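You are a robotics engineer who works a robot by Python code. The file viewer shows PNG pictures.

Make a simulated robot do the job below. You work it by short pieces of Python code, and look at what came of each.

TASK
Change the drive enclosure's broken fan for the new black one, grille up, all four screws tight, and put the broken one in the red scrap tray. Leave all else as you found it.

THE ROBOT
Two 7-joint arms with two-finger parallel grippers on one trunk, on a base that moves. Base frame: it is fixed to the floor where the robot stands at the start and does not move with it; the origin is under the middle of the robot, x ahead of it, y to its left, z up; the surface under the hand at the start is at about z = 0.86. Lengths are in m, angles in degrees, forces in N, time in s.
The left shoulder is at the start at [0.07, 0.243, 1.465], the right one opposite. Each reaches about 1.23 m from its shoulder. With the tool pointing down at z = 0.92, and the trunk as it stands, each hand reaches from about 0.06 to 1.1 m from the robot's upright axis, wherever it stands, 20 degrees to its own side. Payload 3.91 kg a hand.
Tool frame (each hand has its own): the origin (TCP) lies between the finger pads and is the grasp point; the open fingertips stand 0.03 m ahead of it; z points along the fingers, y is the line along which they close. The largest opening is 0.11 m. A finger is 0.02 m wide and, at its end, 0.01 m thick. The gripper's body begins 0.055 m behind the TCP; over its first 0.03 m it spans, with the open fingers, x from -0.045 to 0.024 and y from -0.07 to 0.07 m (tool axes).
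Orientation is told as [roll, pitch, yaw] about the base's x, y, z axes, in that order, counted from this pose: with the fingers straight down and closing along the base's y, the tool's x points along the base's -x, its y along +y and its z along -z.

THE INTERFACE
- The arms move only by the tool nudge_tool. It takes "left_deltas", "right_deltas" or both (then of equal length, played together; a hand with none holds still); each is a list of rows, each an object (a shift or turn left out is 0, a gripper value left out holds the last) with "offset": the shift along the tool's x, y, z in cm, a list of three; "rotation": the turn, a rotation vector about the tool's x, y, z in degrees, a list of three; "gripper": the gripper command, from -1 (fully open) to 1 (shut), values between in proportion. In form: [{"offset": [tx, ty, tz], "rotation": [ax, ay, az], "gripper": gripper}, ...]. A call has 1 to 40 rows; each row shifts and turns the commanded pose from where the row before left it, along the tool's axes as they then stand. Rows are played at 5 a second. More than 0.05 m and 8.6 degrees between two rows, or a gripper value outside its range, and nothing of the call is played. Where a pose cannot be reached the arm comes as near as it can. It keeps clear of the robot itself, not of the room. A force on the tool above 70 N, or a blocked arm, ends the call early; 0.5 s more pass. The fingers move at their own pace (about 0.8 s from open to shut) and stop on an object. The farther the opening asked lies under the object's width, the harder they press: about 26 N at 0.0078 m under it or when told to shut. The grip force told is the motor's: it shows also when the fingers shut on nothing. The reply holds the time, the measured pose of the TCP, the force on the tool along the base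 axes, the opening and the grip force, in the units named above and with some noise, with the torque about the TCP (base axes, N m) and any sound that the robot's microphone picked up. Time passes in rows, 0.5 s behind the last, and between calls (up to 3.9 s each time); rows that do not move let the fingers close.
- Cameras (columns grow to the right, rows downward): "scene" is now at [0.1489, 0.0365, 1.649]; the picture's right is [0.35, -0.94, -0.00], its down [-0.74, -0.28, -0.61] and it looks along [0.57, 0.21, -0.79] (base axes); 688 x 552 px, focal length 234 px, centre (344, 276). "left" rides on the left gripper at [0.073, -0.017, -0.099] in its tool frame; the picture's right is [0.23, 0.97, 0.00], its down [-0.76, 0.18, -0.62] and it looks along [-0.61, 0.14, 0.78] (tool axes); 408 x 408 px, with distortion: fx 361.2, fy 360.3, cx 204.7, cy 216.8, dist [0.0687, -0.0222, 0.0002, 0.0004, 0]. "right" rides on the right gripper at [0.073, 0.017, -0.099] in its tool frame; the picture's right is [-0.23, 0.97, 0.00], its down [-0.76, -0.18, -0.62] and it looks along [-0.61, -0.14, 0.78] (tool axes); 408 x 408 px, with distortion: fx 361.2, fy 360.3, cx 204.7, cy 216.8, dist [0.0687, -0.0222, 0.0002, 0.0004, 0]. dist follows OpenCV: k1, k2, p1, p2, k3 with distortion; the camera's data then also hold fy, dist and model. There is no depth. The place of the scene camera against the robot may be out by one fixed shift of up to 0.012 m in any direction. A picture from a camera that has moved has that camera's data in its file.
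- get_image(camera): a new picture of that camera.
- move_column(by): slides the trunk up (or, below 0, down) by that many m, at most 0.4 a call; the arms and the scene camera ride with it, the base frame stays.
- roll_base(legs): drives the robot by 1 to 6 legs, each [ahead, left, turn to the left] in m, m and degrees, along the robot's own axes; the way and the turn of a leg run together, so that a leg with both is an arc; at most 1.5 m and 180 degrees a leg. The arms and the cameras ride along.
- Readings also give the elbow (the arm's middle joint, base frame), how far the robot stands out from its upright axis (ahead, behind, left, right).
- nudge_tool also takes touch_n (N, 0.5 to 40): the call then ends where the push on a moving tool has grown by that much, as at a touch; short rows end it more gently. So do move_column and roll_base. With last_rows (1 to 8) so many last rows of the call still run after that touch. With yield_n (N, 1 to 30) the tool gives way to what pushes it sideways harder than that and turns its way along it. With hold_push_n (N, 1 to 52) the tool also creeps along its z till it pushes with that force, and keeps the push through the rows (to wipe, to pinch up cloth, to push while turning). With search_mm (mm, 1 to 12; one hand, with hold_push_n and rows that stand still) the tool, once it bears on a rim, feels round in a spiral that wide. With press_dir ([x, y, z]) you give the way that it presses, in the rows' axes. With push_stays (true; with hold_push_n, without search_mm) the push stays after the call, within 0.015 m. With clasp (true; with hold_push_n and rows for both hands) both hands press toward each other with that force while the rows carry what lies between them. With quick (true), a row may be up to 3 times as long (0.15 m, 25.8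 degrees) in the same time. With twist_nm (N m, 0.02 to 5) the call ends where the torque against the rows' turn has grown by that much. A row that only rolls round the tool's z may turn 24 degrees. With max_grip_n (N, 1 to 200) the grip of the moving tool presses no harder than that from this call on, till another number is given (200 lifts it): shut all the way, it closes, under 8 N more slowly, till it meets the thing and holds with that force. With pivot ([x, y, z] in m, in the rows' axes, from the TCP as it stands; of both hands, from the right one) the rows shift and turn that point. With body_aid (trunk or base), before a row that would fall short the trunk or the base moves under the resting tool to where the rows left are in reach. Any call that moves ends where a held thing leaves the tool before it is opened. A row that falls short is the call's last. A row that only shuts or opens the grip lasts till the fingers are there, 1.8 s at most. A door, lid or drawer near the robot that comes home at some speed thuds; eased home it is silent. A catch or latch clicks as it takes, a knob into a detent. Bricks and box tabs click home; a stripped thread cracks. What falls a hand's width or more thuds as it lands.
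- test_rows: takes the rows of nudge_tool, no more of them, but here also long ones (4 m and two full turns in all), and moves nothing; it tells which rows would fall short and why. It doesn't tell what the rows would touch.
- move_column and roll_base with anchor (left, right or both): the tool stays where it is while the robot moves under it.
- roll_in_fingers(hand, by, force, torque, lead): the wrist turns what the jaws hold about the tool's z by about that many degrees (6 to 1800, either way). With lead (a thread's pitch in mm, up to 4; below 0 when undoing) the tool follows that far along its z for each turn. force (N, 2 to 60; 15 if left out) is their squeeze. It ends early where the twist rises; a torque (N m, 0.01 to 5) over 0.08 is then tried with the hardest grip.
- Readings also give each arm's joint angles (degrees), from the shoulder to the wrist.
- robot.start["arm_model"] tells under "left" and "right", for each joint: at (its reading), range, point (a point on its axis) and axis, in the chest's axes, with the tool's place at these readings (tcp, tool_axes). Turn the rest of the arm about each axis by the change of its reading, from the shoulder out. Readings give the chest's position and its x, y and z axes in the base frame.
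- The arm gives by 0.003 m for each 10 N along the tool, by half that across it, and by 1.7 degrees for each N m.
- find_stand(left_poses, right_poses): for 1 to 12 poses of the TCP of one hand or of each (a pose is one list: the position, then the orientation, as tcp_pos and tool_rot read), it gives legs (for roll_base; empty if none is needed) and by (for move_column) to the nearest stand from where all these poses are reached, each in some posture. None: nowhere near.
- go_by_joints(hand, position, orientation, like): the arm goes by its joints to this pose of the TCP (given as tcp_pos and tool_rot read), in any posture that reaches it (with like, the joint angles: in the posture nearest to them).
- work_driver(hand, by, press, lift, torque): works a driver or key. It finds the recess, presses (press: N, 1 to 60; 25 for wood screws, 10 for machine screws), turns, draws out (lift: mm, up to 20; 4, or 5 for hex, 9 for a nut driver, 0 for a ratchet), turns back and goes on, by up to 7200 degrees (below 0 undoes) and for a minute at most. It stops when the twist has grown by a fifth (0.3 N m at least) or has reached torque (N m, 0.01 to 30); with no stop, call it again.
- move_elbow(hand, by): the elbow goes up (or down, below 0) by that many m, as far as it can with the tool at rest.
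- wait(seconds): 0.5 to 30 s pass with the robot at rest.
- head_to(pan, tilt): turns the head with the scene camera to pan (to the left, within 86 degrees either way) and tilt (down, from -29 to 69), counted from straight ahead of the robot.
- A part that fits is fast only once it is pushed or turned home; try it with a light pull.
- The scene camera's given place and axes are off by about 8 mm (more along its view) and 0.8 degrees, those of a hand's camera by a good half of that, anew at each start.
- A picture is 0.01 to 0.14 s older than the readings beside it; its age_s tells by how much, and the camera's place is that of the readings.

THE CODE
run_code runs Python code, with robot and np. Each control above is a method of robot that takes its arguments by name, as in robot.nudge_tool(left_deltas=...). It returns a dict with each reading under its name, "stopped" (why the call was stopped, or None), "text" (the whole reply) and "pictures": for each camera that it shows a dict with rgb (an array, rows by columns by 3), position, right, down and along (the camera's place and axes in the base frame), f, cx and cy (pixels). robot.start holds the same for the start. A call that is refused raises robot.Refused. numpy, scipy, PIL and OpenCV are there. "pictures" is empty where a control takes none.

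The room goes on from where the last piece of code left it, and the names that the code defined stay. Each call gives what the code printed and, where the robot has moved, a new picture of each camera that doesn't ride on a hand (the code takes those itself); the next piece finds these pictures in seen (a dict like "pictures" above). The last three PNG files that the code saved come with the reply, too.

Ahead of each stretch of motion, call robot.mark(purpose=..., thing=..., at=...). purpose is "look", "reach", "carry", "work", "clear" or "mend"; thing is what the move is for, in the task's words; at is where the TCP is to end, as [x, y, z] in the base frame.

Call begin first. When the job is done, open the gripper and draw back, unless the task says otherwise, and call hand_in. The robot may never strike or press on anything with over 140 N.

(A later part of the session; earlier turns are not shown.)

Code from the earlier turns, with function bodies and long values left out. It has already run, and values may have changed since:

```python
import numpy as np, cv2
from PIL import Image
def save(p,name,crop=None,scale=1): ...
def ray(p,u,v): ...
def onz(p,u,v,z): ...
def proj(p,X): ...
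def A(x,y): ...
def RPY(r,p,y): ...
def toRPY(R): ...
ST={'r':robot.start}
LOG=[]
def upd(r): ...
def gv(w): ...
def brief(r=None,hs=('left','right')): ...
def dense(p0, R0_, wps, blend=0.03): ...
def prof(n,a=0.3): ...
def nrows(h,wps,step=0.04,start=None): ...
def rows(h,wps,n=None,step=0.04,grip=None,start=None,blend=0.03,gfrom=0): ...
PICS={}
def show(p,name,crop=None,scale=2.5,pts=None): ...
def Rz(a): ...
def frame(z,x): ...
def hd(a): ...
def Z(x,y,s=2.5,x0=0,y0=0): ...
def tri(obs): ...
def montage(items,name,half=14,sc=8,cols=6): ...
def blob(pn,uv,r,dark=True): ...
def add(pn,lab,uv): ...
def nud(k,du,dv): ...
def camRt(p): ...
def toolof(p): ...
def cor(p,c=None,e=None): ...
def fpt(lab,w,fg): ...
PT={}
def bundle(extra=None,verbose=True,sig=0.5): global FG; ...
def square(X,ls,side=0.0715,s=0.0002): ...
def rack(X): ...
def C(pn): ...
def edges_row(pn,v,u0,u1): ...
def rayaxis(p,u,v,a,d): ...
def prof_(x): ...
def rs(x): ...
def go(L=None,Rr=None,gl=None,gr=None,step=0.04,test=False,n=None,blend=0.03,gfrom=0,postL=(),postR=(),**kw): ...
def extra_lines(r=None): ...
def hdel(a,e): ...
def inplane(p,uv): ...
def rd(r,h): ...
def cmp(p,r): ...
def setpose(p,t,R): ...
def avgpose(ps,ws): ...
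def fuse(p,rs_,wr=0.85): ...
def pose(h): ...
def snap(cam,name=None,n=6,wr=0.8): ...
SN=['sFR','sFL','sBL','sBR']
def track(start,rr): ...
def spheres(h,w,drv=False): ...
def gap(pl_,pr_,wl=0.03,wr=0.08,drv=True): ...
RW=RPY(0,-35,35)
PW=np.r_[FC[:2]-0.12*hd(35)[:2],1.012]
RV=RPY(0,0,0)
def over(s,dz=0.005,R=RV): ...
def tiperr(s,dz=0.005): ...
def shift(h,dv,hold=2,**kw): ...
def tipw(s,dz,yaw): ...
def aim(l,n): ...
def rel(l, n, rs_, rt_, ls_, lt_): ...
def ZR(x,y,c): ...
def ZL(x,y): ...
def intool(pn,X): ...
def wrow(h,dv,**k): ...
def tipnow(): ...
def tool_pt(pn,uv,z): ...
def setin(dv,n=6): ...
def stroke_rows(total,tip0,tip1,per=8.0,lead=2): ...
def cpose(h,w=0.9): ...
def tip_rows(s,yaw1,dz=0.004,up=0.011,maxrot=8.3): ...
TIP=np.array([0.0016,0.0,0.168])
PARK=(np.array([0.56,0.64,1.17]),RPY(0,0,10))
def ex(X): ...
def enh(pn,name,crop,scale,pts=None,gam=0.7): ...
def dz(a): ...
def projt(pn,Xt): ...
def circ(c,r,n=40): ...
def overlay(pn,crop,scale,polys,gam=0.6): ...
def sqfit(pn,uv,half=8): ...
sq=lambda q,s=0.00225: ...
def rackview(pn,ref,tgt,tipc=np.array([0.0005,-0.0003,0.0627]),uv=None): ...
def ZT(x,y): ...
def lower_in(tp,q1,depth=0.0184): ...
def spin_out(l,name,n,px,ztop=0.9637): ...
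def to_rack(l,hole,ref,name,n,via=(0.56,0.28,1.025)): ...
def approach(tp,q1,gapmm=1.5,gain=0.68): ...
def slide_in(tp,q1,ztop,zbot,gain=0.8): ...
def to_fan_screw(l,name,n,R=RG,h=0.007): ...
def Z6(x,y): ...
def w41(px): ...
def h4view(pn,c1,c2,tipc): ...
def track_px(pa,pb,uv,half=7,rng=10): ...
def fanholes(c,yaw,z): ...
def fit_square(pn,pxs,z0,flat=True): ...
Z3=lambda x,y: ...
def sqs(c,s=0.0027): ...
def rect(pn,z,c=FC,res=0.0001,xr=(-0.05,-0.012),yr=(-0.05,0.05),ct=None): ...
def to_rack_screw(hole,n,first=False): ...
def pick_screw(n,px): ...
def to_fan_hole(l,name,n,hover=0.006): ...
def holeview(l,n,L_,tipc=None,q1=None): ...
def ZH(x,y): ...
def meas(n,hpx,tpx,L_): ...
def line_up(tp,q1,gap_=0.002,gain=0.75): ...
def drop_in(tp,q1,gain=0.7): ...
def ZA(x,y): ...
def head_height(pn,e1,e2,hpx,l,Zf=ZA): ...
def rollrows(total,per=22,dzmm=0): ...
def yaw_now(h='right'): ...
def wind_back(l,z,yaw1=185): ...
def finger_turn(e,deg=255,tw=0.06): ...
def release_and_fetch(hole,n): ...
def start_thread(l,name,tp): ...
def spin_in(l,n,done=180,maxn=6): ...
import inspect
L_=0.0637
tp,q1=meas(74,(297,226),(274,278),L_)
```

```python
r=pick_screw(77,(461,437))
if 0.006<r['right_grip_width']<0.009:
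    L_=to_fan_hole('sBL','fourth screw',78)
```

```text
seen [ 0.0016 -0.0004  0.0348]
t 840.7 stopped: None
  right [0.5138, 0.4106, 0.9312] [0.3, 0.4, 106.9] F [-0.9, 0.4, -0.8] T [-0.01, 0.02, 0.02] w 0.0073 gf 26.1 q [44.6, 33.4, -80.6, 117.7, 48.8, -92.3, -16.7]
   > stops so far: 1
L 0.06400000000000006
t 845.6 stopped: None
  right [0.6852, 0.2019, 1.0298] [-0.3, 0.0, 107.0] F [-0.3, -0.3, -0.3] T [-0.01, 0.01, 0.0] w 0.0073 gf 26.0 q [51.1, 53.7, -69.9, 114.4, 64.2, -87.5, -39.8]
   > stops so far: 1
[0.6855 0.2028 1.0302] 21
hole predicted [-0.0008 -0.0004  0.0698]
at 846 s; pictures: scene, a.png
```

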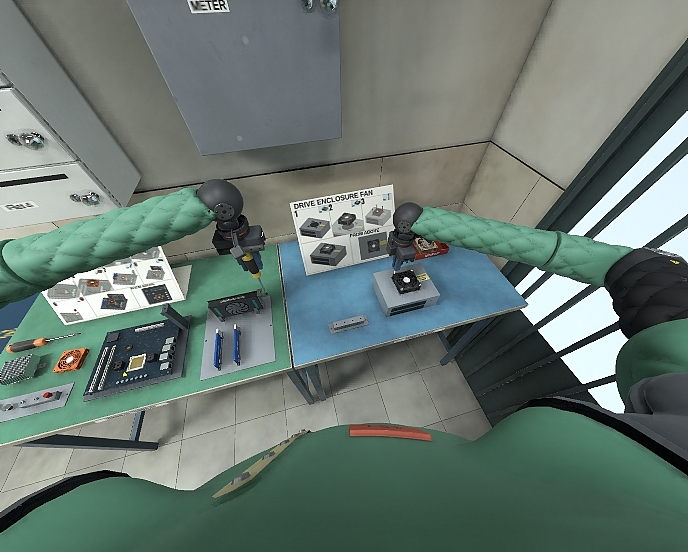

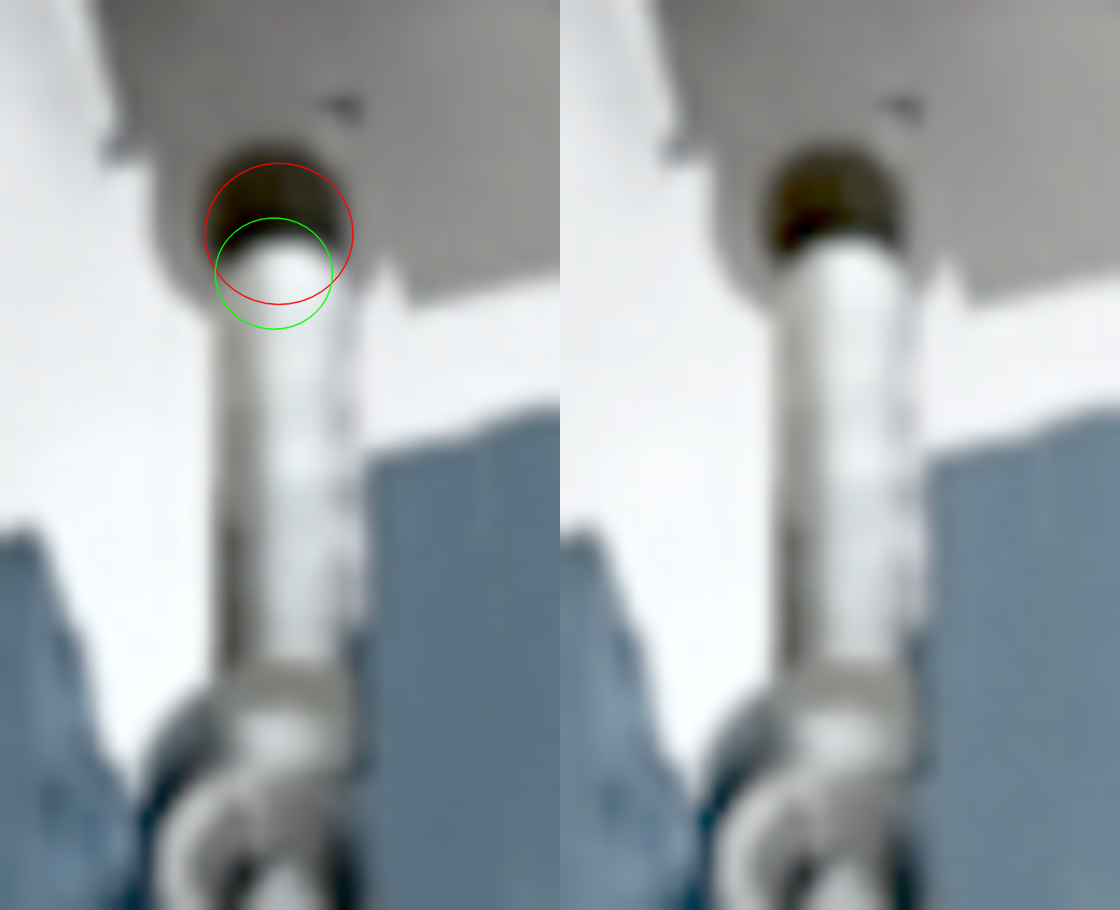

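```python
L_=0.0637
tp,q1=meas(78,(272,214),(280,297),L_)
```

```text
hole [-0.     -0.0004  0.0698] tip [-0.0004 -0.0002  0.0637] diff [ 0.0004 -0.0002  0.0061]
at 846 s; pictures: none, as the robot has not moved
```

```python
drop_in(tp,q1,0.75)
print(ST['r']['right_tcp_pos'][2]-L_)
snap('right','R79'); Image.fromarray(overlay('R79',(175,105,235,190),10,[],gam=0.6)).save('a.png')
```

```text
t 849.0 stopped: stopped in row 15 (right hand): the force on the tool changed by as much as was asked; the commanded pose now lies on the row's line, as far along as the tool got
  right [0.685, 0.2031, 0.9961] [-0.3, 0.0, 107.0] F [-0.1, -0.5, -0.7] T [-0.04, 0.01, 0.0] w 0.0073 gf 26.2 q [49.3, 52.9, -70.8, 112.5, 62.1, -85.3, -40.4]
   > stops so far: 1
   > stopped in row 15 (right hand): the force on the tool changed by as much as was asked; the commanded pose now lies on the row's line, as far along as the tool got
tip z 0.9324
0.9324
at 849 s; pictures: scene, a.png
```

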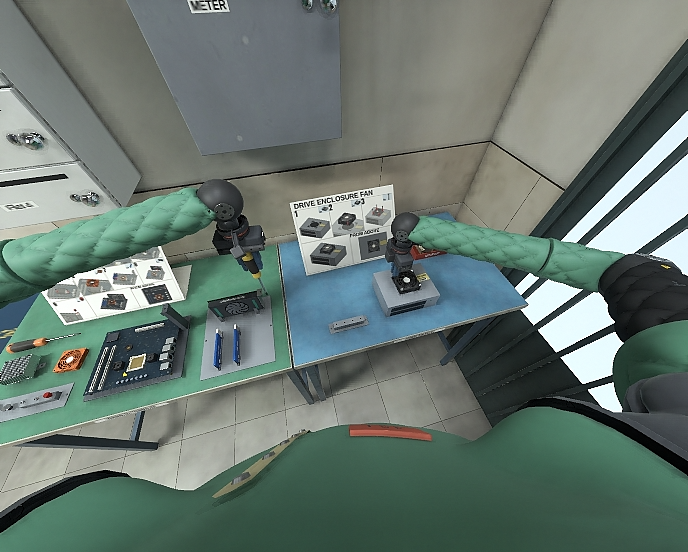

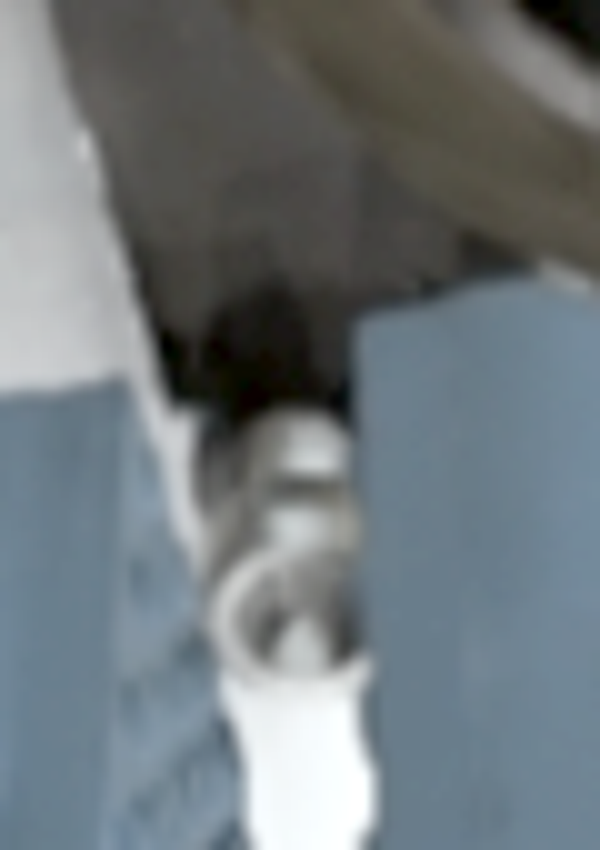

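```python
start_thread('sBL','fourth screw',tp)
if not ST['r']['stopped']:
    done=spin_in('sBL',80,done=180,maxn=6)
```

```text
t 852.5 stopped: None
  right [0.685, 0.202, 0.9952] [0.6, -0.1, -72.6] F [3.6, -2.0, 4.4] T [-0.06, -0.08, -0.02] w 0.0074 gf 26.2 q [27.2, 42.6, -40.9, 112.2, 49.6, -100.9, 128.4]
   > stops so far: 1
t 857.9 stopped: None
  right [0.6855, 0.2028, 0.9922] [-0.3, -0.4, -155.2] F [-0.3, -0.2, 0.1] T [0.01, -0.02, -0.01] w 0.0155 gf 0.0 q [56.5, 53.7, -80.0, 111.8, 65.4, -81.1, -136.6]
off [-0.     -0.     -0.0006]
t 863.1 stopped: None
  right [0.6859, 0.2031, 0.9913] [-0.4, 0.1, -75.2] F [-2.3, -4.9, -0.2] T [-0.14, 0.09, 0.03] w 0.0079 gf 18.4 q [27.4, 42.3, -41.1, 111.6, 50.1, -101.4, 130.7]
   > stops so far: 1
done 460.00000000000006
t 867.8 stopped: None
  right [0.685, 0.2048, 0.9944] [0.1, -0.1, -154.9] F [-0.3, 0.6, -0.1] T [0.02, 0.0, 0.0] w 0.0159 gf 0.1 q [57.3, 53.7, -80.9, 112.1, 65.2, -81.1, -136.5]
off [-0.0004  0.002   0.0021]
t 872.5 stopped: None
  right [0.6852, 0.203, 0.9915] [0.0, -0.2, -75.4] F [2.0, 2.4, 0.2] T [0.08, -0.06, -0.01] w 0.0081 gf 18.9 q [27.6, 42.9, -41.6, 111.9, 50.1, -100.8, 131.2]
   > stops so far: 1
done 740.5
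t 876.7 stopped: None
  right [0.6864, 0.2026, 0.9916] [0.0, 0.2, -154.8] F [0.3, -0.5, 0.6] T [-0.01, 0.01, -0.01] w 0.016 gf 0.0 q [56.9, 53.9, -80.8, 111.9, 64.9, -80.5, -136.8]
off [-0.0007 -0.0006 -0.0002]
t 882.0 stopped: None
  right [0.6861, 0.2023, 0.9915] [0.2, 0.2, -74.7] F [-0.7, -0.1, 0.3] T [-0.01, 0.0, -0.01] w 0.0081 gf 19.6 q [27.7, 43.1, -41.8, 111.9, 50.5, -100.4, 130.6]
   > stops so far: 1
done 1020.4000000000001
t 886.3 stopped: None
  right [0.6859, 0.2021, 0.9914] [-0.1, 0.0, -154.8] F [-0.3, -0.6, 0.6] T [0.0, -0.01, 0.01] w 0.0158 gf 0.0 q [56.9, 53.8, -80.9, 111.9, 65.0, -80.5, -136.5]
off [-0.0001 -0.0008  0.0002]
t 891.5 stopped: None
  right [0.685, 0.2035, 0.9923] [0.4, 0.1, -75.1] F [3.9, 2.1, 0.9] T [0.05, -0.12, 0.0] w 0.0081 gf 16.4 q [28.0, 43.4, -42.2, 112.3, 50.6, -100.0, 131.6]
   > stops so far: 1
done 1300.7
t 896.1 stopped: None
  right [0.6868, 0.2039, 0.9899] [0.1, -0.2, -154.8] F [0.3, 0.3, -0.3] T [0.01, 0.02, 0.0] w 0.016 gf 0.1 q [57.3, 53.7, -81.2, 111.8, 65.2, -80.8, -136.5]
off [-0.0017  0.0004 -0.0008]
t 900.8 stopped: stopped in row 15 (right hand): the torque grew by the amount asked; the commanded pose is now the measured one
  right [0.6848, 0.2032, 0.9906] [0.0, 0.1, 12.7] F [0.2, 2.3, 1.0] T [0.07, -0.01, 0.0] w 0.008 gf 19.0 q [38.5, 49.4, -56.9, 112.0, 57.5, -92.3, 49.5]
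   > stops so far: 1
   > stopped in row 15 (right hand): the torque grew by the amount asked; the commanded pose is now the measured one
done 1493.2
at 901 s; pictures: scene, a.png
```

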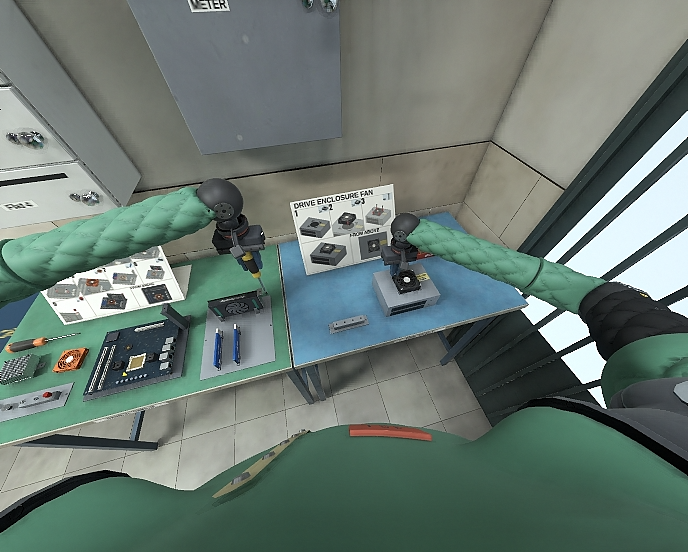

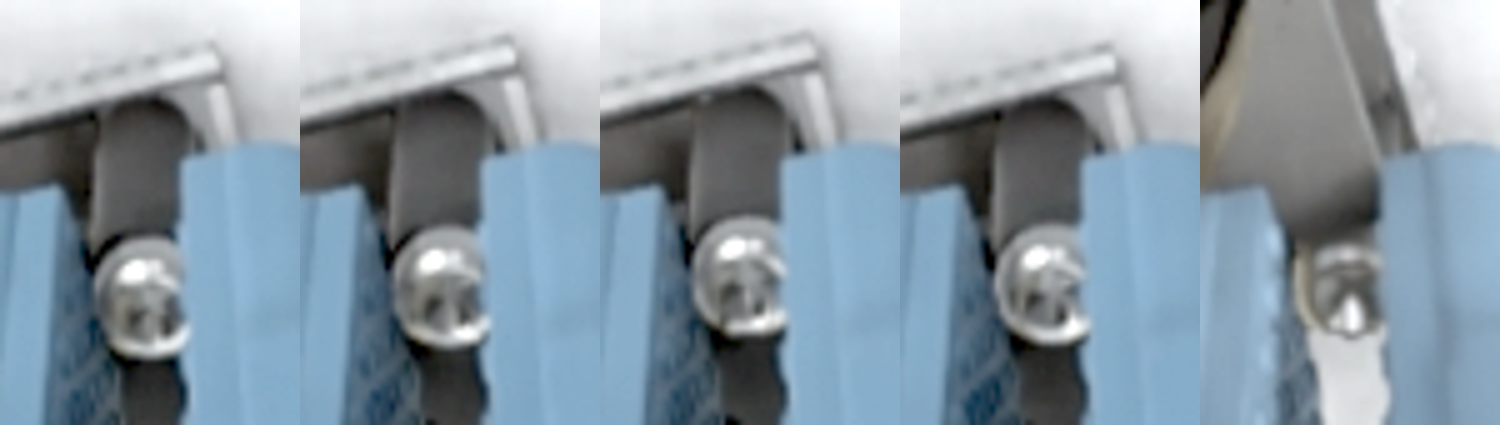

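```python
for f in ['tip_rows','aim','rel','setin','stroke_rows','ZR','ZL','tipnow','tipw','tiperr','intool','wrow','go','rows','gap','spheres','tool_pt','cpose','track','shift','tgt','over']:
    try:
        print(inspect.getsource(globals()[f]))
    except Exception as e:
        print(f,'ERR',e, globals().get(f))
print(TIP,PARK,PW,toRPY(RW),toRPY(RV),SN)
brief()
print(sorted([k for k in PICS if k.startswith('L')]))
```

```text
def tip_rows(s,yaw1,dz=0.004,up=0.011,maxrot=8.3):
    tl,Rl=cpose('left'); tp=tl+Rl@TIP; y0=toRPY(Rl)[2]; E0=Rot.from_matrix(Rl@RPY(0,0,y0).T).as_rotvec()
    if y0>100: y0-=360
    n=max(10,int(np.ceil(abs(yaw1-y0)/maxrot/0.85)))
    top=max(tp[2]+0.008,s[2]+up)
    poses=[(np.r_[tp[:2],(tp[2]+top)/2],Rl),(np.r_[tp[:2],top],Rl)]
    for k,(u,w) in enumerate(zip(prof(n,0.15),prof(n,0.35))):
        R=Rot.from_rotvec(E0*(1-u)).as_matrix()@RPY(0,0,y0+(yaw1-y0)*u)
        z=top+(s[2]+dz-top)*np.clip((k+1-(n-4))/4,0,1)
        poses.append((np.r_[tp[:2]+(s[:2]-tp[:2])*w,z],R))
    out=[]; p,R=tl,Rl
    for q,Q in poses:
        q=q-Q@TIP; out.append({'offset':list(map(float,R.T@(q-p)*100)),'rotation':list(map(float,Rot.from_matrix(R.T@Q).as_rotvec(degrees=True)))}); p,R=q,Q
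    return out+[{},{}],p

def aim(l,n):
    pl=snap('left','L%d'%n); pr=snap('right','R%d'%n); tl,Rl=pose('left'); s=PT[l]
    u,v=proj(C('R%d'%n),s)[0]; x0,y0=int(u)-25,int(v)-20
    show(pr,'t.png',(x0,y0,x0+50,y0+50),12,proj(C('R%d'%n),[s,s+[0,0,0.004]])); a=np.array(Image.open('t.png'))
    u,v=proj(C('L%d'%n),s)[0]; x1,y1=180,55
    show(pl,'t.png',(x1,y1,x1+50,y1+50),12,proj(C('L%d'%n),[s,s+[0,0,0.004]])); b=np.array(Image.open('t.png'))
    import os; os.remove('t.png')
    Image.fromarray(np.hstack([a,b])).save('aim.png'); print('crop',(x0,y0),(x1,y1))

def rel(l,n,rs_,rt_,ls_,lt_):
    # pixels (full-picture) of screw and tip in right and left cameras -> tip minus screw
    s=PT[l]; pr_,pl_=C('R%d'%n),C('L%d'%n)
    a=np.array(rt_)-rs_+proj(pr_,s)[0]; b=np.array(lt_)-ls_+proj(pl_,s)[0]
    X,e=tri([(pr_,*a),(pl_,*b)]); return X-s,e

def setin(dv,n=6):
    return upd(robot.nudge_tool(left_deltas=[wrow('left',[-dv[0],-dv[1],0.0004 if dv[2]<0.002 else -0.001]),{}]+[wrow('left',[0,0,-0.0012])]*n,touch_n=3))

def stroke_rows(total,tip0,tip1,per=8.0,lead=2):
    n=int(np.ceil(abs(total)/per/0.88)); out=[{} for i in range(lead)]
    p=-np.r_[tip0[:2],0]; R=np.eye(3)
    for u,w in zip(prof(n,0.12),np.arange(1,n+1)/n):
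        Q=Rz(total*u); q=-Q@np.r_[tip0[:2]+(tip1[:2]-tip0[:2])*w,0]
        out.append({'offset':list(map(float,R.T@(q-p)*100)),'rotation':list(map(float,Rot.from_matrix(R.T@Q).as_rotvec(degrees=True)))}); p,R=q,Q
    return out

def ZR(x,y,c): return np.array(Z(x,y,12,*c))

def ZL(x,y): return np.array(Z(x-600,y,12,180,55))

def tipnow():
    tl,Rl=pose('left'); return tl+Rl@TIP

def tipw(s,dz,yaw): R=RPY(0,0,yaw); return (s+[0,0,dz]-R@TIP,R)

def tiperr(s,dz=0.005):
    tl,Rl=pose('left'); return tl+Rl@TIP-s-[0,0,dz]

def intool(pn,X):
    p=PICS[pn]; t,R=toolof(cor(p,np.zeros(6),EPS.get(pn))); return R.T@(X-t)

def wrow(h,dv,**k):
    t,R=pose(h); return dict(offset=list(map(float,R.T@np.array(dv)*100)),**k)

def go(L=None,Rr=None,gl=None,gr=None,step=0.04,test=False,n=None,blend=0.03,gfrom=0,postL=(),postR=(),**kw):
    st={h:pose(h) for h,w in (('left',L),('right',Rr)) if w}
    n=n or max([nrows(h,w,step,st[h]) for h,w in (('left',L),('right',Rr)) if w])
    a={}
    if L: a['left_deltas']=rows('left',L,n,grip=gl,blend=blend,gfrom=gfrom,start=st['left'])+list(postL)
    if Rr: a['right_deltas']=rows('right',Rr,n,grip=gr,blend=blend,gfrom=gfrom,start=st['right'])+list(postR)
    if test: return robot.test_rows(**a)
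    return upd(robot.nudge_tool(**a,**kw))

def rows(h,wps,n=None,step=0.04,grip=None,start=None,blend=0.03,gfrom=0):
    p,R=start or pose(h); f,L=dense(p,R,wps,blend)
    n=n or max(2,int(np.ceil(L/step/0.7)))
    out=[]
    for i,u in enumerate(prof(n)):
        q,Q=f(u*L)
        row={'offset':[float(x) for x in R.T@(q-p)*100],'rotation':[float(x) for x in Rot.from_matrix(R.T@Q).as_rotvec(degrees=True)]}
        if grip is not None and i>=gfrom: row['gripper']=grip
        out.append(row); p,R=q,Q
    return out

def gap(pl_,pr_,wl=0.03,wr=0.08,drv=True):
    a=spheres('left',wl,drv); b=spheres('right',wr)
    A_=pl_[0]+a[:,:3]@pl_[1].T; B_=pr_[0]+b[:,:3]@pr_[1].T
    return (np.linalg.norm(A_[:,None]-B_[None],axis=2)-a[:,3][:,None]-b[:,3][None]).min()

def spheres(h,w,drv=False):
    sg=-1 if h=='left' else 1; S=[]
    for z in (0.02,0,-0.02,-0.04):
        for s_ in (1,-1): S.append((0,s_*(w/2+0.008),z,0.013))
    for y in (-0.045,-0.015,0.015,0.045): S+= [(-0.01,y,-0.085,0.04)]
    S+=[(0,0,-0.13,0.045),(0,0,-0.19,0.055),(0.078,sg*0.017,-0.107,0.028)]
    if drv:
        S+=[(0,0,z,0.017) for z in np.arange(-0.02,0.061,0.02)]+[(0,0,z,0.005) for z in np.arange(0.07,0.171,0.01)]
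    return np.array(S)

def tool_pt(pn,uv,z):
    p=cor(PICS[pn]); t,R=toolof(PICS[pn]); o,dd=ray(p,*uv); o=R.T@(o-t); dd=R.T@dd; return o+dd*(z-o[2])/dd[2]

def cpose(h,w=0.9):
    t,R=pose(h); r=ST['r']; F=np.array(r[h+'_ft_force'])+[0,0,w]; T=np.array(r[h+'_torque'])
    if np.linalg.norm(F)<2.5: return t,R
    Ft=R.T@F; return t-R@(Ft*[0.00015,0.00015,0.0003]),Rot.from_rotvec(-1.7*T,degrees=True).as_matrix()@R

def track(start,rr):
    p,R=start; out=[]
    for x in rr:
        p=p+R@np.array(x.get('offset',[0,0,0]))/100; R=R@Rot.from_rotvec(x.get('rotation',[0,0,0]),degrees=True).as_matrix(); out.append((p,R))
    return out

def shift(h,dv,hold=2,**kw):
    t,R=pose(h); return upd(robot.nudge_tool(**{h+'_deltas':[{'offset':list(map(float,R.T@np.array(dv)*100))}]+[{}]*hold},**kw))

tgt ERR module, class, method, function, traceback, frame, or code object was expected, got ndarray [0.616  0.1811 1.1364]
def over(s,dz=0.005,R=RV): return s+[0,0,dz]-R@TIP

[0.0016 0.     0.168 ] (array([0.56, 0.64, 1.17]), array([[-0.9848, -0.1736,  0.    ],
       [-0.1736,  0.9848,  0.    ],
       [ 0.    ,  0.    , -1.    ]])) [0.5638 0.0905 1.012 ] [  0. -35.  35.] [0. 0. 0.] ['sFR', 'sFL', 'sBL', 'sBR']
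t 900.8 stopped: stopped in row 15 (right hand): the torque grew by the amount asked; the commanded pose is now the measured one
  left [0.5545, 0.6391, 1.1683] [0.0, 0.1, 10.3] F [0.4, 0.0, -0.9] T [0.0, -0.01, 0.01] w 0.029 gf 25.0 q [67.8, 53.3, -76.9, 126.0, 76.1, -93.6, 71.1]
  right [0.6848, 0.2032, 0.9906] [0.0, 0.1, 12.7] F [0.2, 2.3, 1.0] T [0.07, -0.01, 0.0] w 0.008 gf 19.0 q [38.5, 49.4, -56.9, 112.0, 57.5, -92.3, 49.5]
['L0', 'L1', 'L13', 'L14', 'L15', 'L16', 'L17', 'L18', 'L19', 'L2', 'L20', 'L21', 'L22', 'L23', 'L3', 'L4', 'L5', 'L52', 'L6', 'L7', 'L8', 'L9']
at 901 s; pictures: none, as the robot has not moved
```

```python
snap('left','L81')
tiles=[]
for pn in ['L14','L20','L22','L23','L52','L81']:
    tiles.append(overlay(pn,(185,55,225,135),6,[(projt(pn,circ(TIP,0.001)),(0,255,0))],gam=0.8))
Image.fromarray(np.hstack(tiles)).save('a.png')
print(len(LOG), type(LOG[0]))
for i,r in enumerate(LOG):
    try:
        p=r['left_tcp_pos']
        if p[2]<1.15 and p[1]<0.3:
            print(i,r.get('time'),np.round(p,4),r['left_tool_rot'],r['left_ft_force'],r['left_torque'],r['left_grip_width'],(r['stopped'] or '')[:70], r['left_joints'][-1] if 'left_joints' in r else '')
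    except Exception as e:
        print(i,'ERR',e); print(r if not isinstance(r,dict) else r.keys()); break
```

```text
131 <class 'dict'>
12 None [0.6191 0.1838 1.1461] [-0.4, -0.1, 0.2] [0.3, -0.6, -0.8] [0.06, 0.0, 0.02] 0.0289  
13 None [0.616  0.183  1.1369] [0.3, 0.1, -0.5] [-1.0, -0.3, -0.7] [0.02, 0.02, 0.01] 0.0289  
14 None [0.6152 0.1786 1.1353] [0.3, 0.1, -0.5] [-0.1, 0.0, -0.7] [-0.03, -0.02, -0.03] 0.0289  
15 None [0.6178 0.1851 1.1309] [-0.4, 0.8, -100.5] [0.1, 0.2, 0.0] [0.01, 0.02, 0.01] 0.0289 the bit has slid off the head 
16 None [0.6355 0.1135 1.1347] [-0.2, 0.1, -175.0] [-0.3, -0.4, -1.4] [0.01, -0.01, -0.01] 0.0289  
17 None [0.6383 0.1123 1.13  ] [-0.3, -0.2, -174.9] [-0.3, -0.2, -0.9] [-0.06, 0.1, -0.02] 0.0289 stopped in row 7 (left hand): the force on the tool changed by as much 
18 None [0.6399 0.1123 1.129 ] [0.1, 0.2, -65.1] [-2.9, 1.2, 8.5] [0.16, 0.3, 0.02] 0.0289  
19 None [0.6393 0.1194 1.1289] [0.0, -0.1, 75.4] [-1.5, 1.8, 7.3] [0.28, 0.23, -0.02] 0.0291  
20 None [0.702  0.1285 1.1318] [0.1, 0.0, -149.8] [0.2, -0.6, -0.3] [-0.02, 0.01, -0.01] 0.0291  
21 None [0.7022 0.1332 1.1293] [0.0, -0.1, -149.8] [-1.4, -0.2, -1.0] [-0.1, 0.1, 0.0] 0.0291 stopped in row 7 (left hand): the force on the tool changed by as much 
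22 None [0.7083 0.1322 1.1287] [-0.2, -0.4, -72.7] [-1.0, 0.1, -0.6] [-0.05, 0.1, 0.0] 0.0291 stopped in row 16 (left hand): the torque grew by the amount asked; th 
23 None [0.7075 0.1346 1.1285] [0.2, -0.3, 42.3] [0.4, 1.9, 7.4] [0.32, -0.02, 0.0] 0.0291  
24 None [0.683  0.1999 1.1318] [-0.2, -0.2, -149.7] [-0.6, 1.1, -0.2] [0.01, -0.01, 0.01] 0.0291  
25 None [0.6847 0.2022 1.1294] [-0.2, -0.2, -149.7] [0.6, -0.3, -0.3] [-0.01, -0.03, 0.0] 0.0291 stopped in row 7 (left hand): the force on the tool changed by as much 
26 None [0.6856 0.2035 1.1296] [-0.3, -0.4, 40.0] [0.8, 0.8, 10.6] [0.09, -0.25, 0.02] 0.0291
at 901 s; pictures: a.png
```

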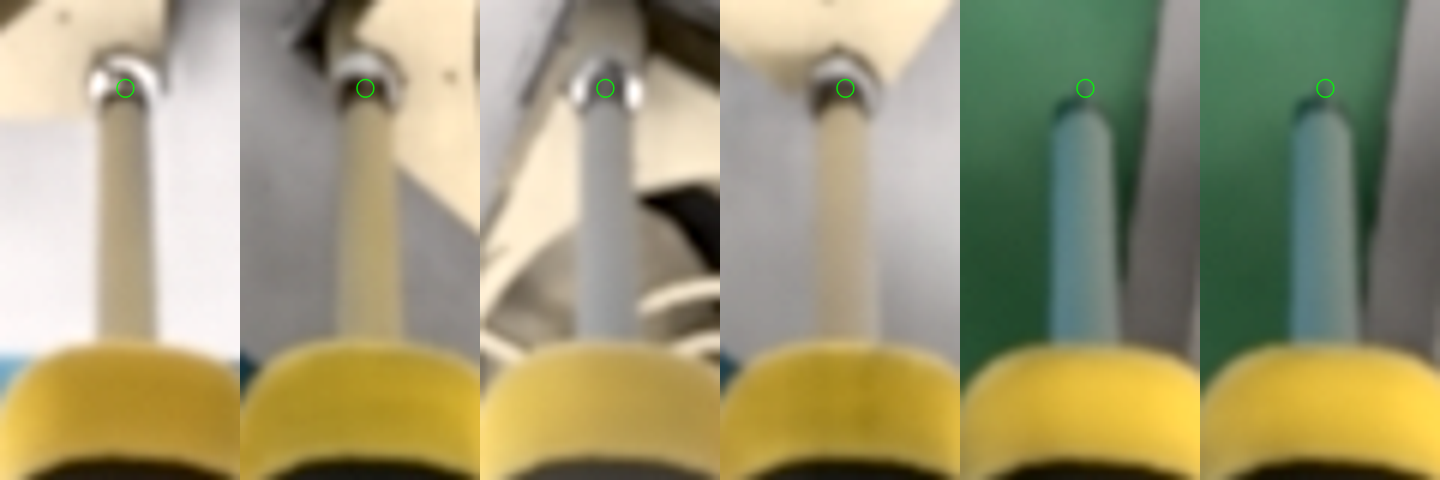

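```python
Image.fromarray(np.hstack([overlay(pn,(195,60,215,85),24,[(projt(pn,circ(TIP,0.001)),(0,255,0))],gam=0.6) for pn in ['L22','L23','L81']])).save('a.png')
for l in SN:
    print(l,[round(gap(tipw(PT[l],-0.003,y),(PW,RW),wr=0.09),3) for y in (60,40,20,0,-30,-60,-90,-120,-150)])
tR,RR=cpose('right',0); y0=yaw_now()
Rw=[(np.r_[tR[:2],1.02],RPY(0,0,y0+2)),(np.r_[0.62,0.14,1.03],RPY(0,-18,25)),(PW,RW)]
rwR=[{'gripper':gv(0.018)}]+rows('right',Rw,step=0.036,blend=0.015,start=(tR,RR))
for x in rwR[5:]: x['gripper']=gv(0.09)
pe,Re=tipw(PT['sFL'],0.006,30)
Lw=[(pe+[-0.002,0.04,0.03],Re),(pe+[0,0,0.012],Re),(pe,Re)]
rwL=rows('left',Lw,step=0.036,blend=0.012)
print(len(rwR),len(rwL))
n=max(len(rwR),len(rwL)+2); rwL=[{}]*(n-len(rwL))+rwL+[{},{}]; rwR=rwR+[{}]*(n+2-len(rwR))
A_=track(pose('left'),rwL); B_=track((tR,RR),rwR)
print([round(gap(a,b,wr=0.09),3) for a,b in zip(A_,B_)])
print([np.round(a[0]+a[1]@TIP,3).tolist() for a in A_][-10:])
print(robot.test_rows(left_deltas=rwL,right_deltas=rwR)['text'])
```

```text
sFR [np.float64(0.053), np.float64(0.053), np.float64(0.044), np.float64(0.047), np.float64(0.044), np.float64(0.041), np.float64(0.044), np.float64(0.05), np.float64(0.05)]
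sFL [np.float64(0.069), np.float64(0.066), np.float64(0.069), np.float64(0.069), np.float64(0.066), np.float64(0.063), np.float64(0.067), np.float64(0.066), np.float64(0.066)]
sBL [np.float64(0.138), np.float64(0.127), np.float64(0.125), np.float64(0.131), np.float64(0.131), np.float64(0.123), np.float64(0.125), np.float64(0.136), np.float64(0.136)]
sBR [np.float64(0.114), np.float64(0.114), np.float64(0.107), np.float64(0.109), np.float64(0.111), np.float64(0.106), np.float64(0.108), np.float64(0.111), np.float64(0.111)]
11 19
[np.float64(0.321), np.float64(0.32), np.float64(0.314), np.float64(0.31), np.float64(0.31), np.float64(0.308), np.float64(0.306), np.float64(0.302), np.float64(0.296), np.float64(0.283), np.float64(0.261), np.float64(0.231), np.float64(0.199), np.float64(0.166), np.float64(0.135), np.float64(0.108), np.float64(0.089), np.float64(0.076), np.float64(0.07), np.float64(0.069), np.float64(0.069), np.float64(0.069), np.float64(0.069)]
[[0.601, 0.314, 1.0], [0.607, 0.278, 1.0], [0.612, 0.244, 0.999], [0.615, 0.217, 0.997], [0.617, 0.197, 0.988], [0.617, 0.184, 0.981], [0.617, 0.182, 0.973], [0.617, 0.182, 0.969], [0.617, 0.182, 0.969], [0.617, 0.182, 0.969]]
every row is in reach
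at 901 s; pictures: scene, a.png
```

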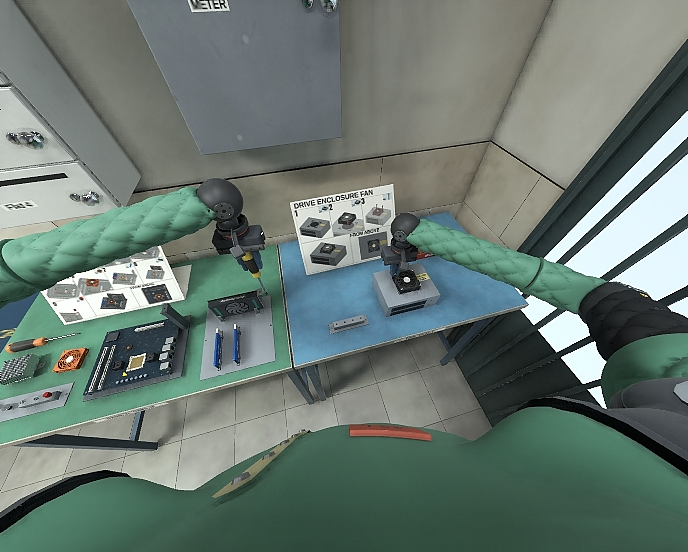

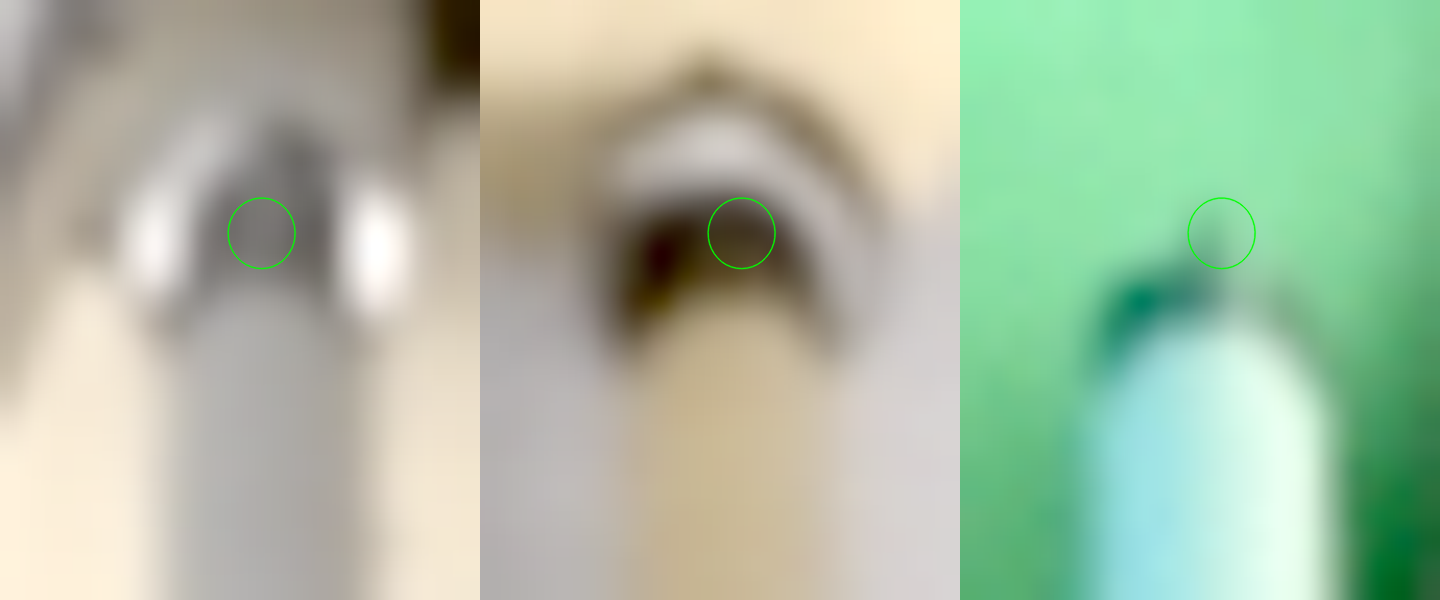

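```python
TIP=np.array([0.0016,-0.0003,0.168])
rwR=[{'gripper':gv(0.018)}]+rows('right',Rw,n=15,blend=0.015,start=(tR,RR))
for x in rwR[6:]: x['gripper']=gv(0.09)
pe,Re=tipw(PT['sFL'],0.006,30)
Lw=[(pe+[-0.002,0.04,0.03],Re),(pe+[0,0,0.012],Re),(pe,Re)]
rwL=[{},{}]+rows('left',Lw,step=0.034,blend=0.012)+[{},{}]
rwR=rwR+[{}]*(len(rwL)-len(rwR))
robot.mark(purpose='carry',thing='screwdriver to the front-left screw',at=list(pe))
r=upd(robot.nudge_tool(left_deltas=rwL,right_deltas=rwR,max_grip_n=200)); brief(); extra_lines()
print(tiperr(PT['sFL'],0)); aim('sFL',82)
Image.fromarray(cv2.resize(PICS['R82']['rgb'],None,fx=2.5,fy=2.5,interpolation=cv2.INTER_CUBIC)).save('a.png')
```

```text
t 906.9 stopped: None
  left [0.6211, 0.1846, 1.1374] [0.1, -0.1, 29.9] F [-0.8, 0.2, -2.1] T [0.0, 0.04, 0.01] w 0.029 gf 25.5 q [67.6, 3.3, -82.2, 99.5, 68.2, -99.3, 112.6]
  right [0.564, 0.0888, 1.0129] [0.2, -35.0, 35.2] F [-1.1, 0.1, 0.3] T [0.0, -0.02, -0.05] w 0.0892 gf 0.0 q [16.8, 78.4, -54.3, 134.2, 29.4, -45.1, 45.0]
   > stops so far: 1
[0.0027 0.0019 0.006 ]
crop (270, 143) (180, 55)
at 907 s; pictures: scene, aim.png, a.png
```

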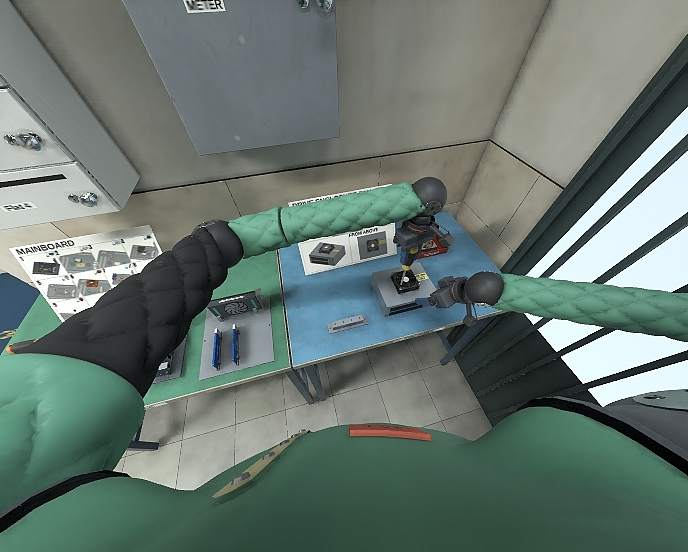

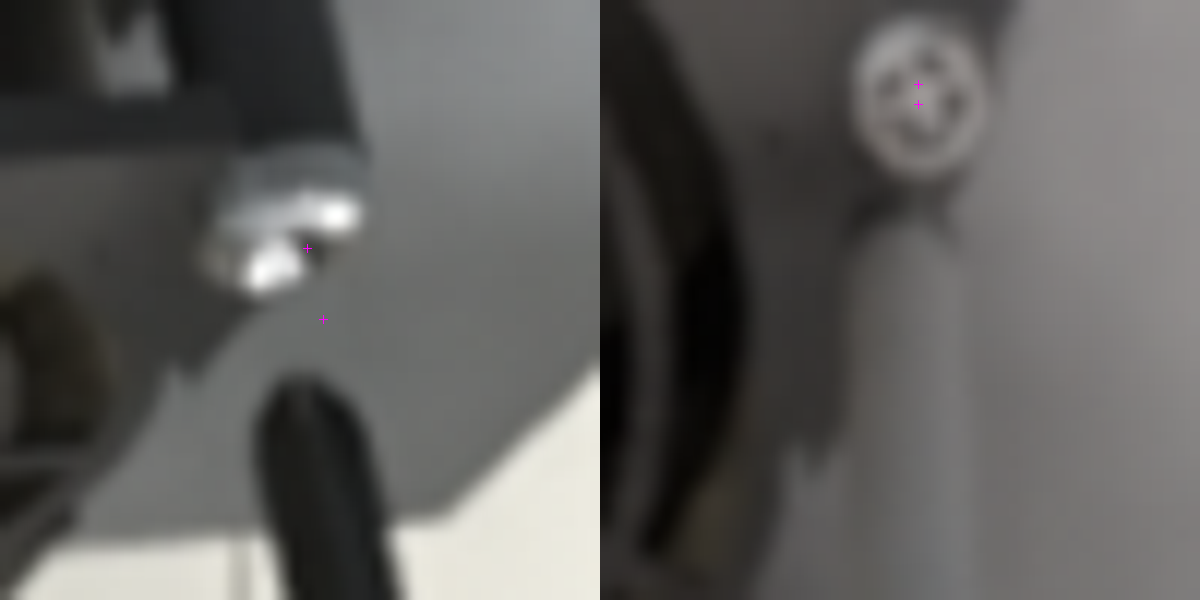

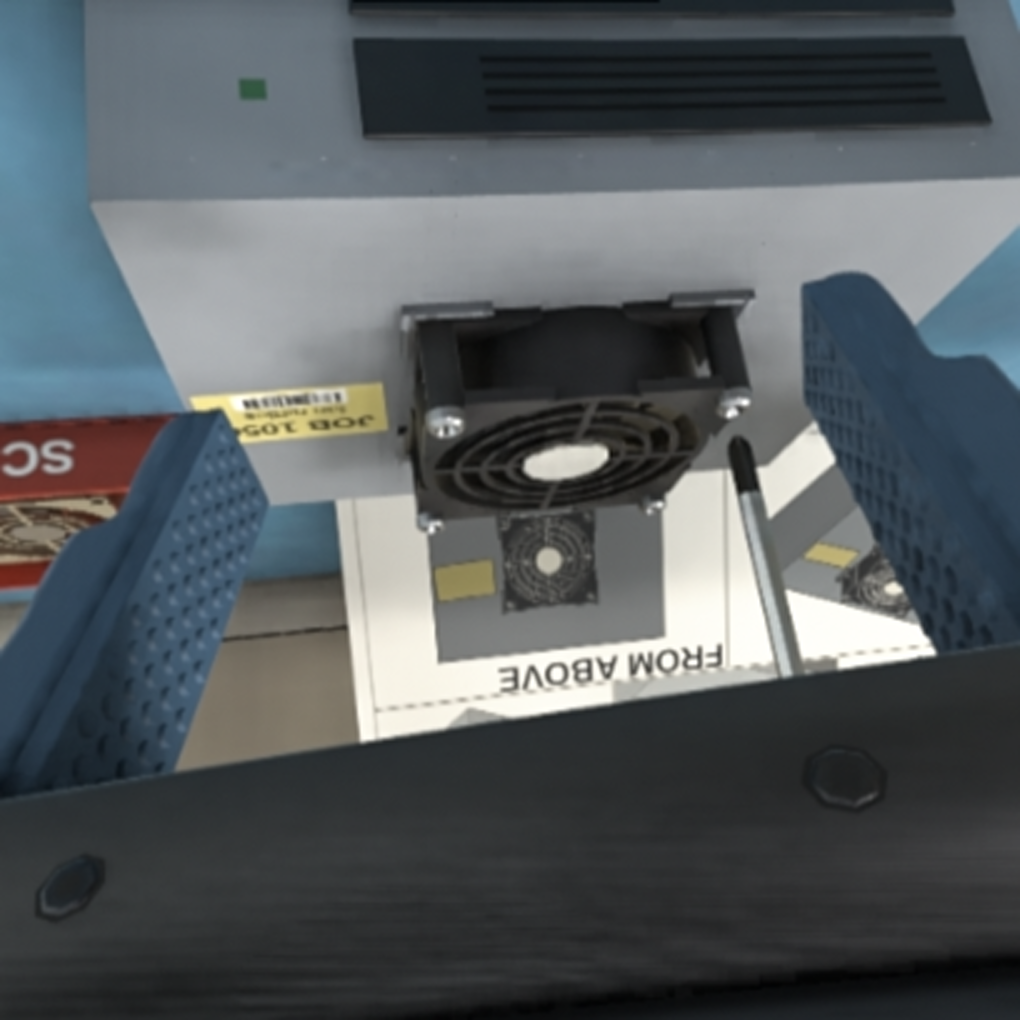

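```python
c=(270,143)
dv,e=rel('sFL',82,ZR(292,246,c),ZR(297,366,c),ZL(920,97),ZL(905,188)); print(dv,e)
print(tool_pt('L82',ZL(905,188),0.168), TIP)
```

```text
[0.0034 0.0018 0.005 ] [0.1, 0.1]
[ 0.0009 -0.0002  0.168 ] [ 0.0016 -0.0003  0.168 ]
at 907 s; pictures: none, as the robot has not moved
```

```python
TIP=np.array([0.0011,-0.0002,0.168])
robot.mark(purpose='work',thing='front-left screw, tighten',at=list(tipw(PT['sFL'],-0.002,30)[0]))
d=np.array([-dv[0]*0.8,-dv[1]*0.8,-0.003])
r=upd(robot.nudge_tool(left_deltas=[wrow('left',d/2)]*2+[{}],touch_n=3)); brief(hs=['left']); print(tiperr(PT['sFL'],0)); aim('sFL',83)
```

```text
t 907.6 stopped: None
  left [0.6185, 0.1818, 1.1339] [0.1, -0.1, 29.9] F [0.3, -0.9, -0.7] T [-0.01, 0.02, 0.02] w 0.029 gf 25.4 q [67.6, 3.3, -82.7, 99.6, 68.2, -98.9, 112.9]
[ 0.0005 -0.0005  0.0025]
crop (270, 143) (180, 55)
at 908 s; pictures: scene, aim.png
```

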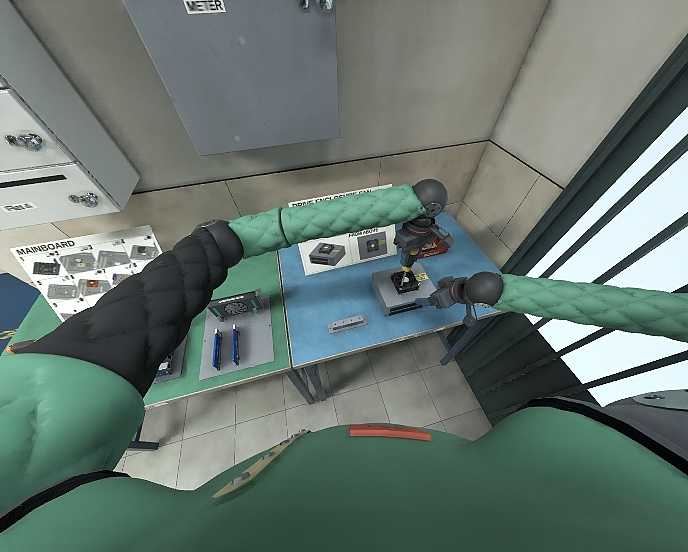

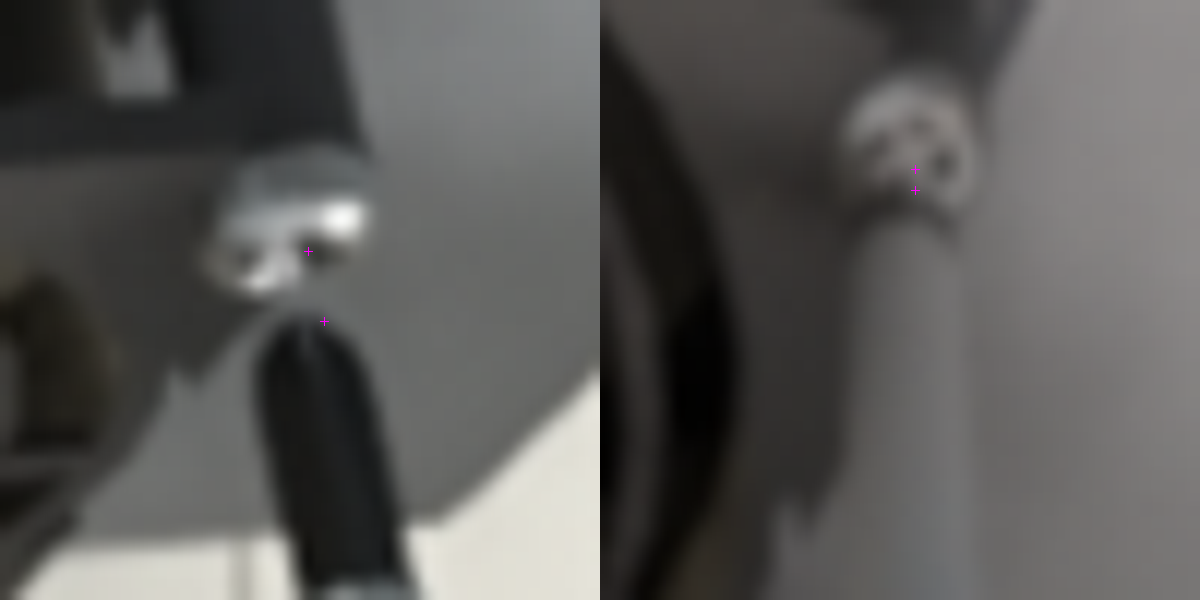

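```python
dv,e=rel('sFL',83,ZR(293,250,c),ZR(299,308,c),ZL(912,152),ZL(905,188)); print(dv,e)
aim('sFL',84); print(tiperr(PT['sFL'],0))
```

```text
[0.0012 0.0006 0.0027] [0.0, 0.0]
crop (270, 143) (180, 55)
[ 0.0005 -0.0005  0.0025]
at 908 s; pictures: aim.png
```

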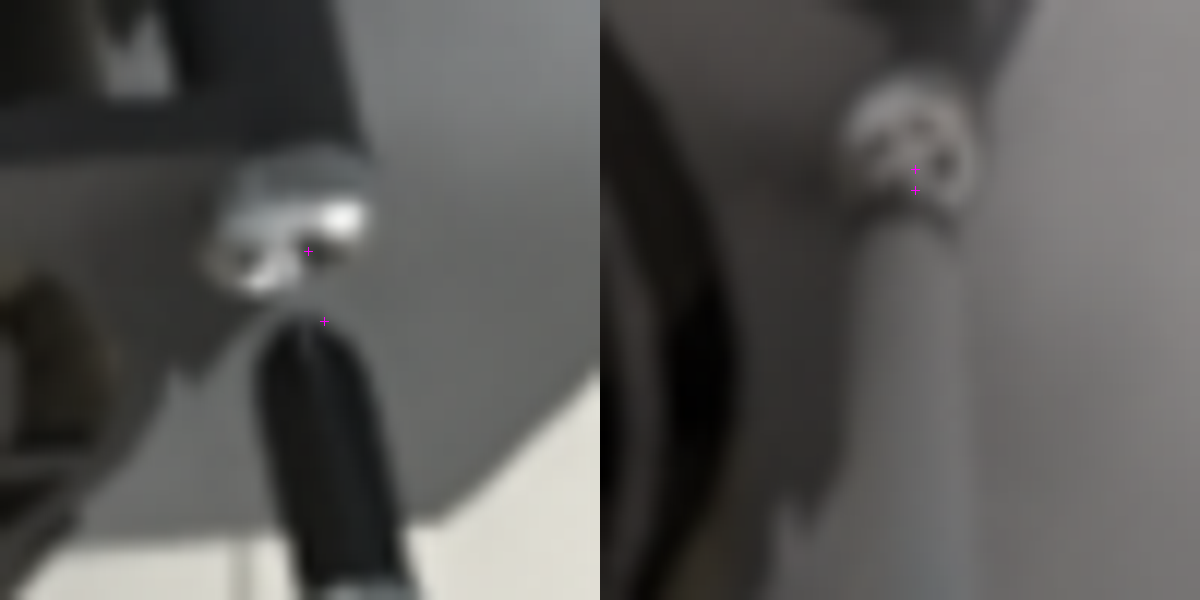

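```python
upd(robot.wait(seconds=0.5)); brief(hs=['left']); aim('sFL',84); print(tiperr(PT['sFL'],0))
```

```text
t 908.1 stopped: None
  left [0.6182, 0.1819, 1.1335] [0.1, -0.1, 29.9] F [-0.6, -0.1, 0.2] T [0.0, 0.03, -0.01] w 0.029 gf 25.9 q [67.6, 3.3, -82.7, 99.6, 68.2, -98.9, 112.9]
crop (270, 143) (180, 55)
[ 0.0002 -0.0004  0.0021]
at 908 s; pictures: scene, aim.png
```

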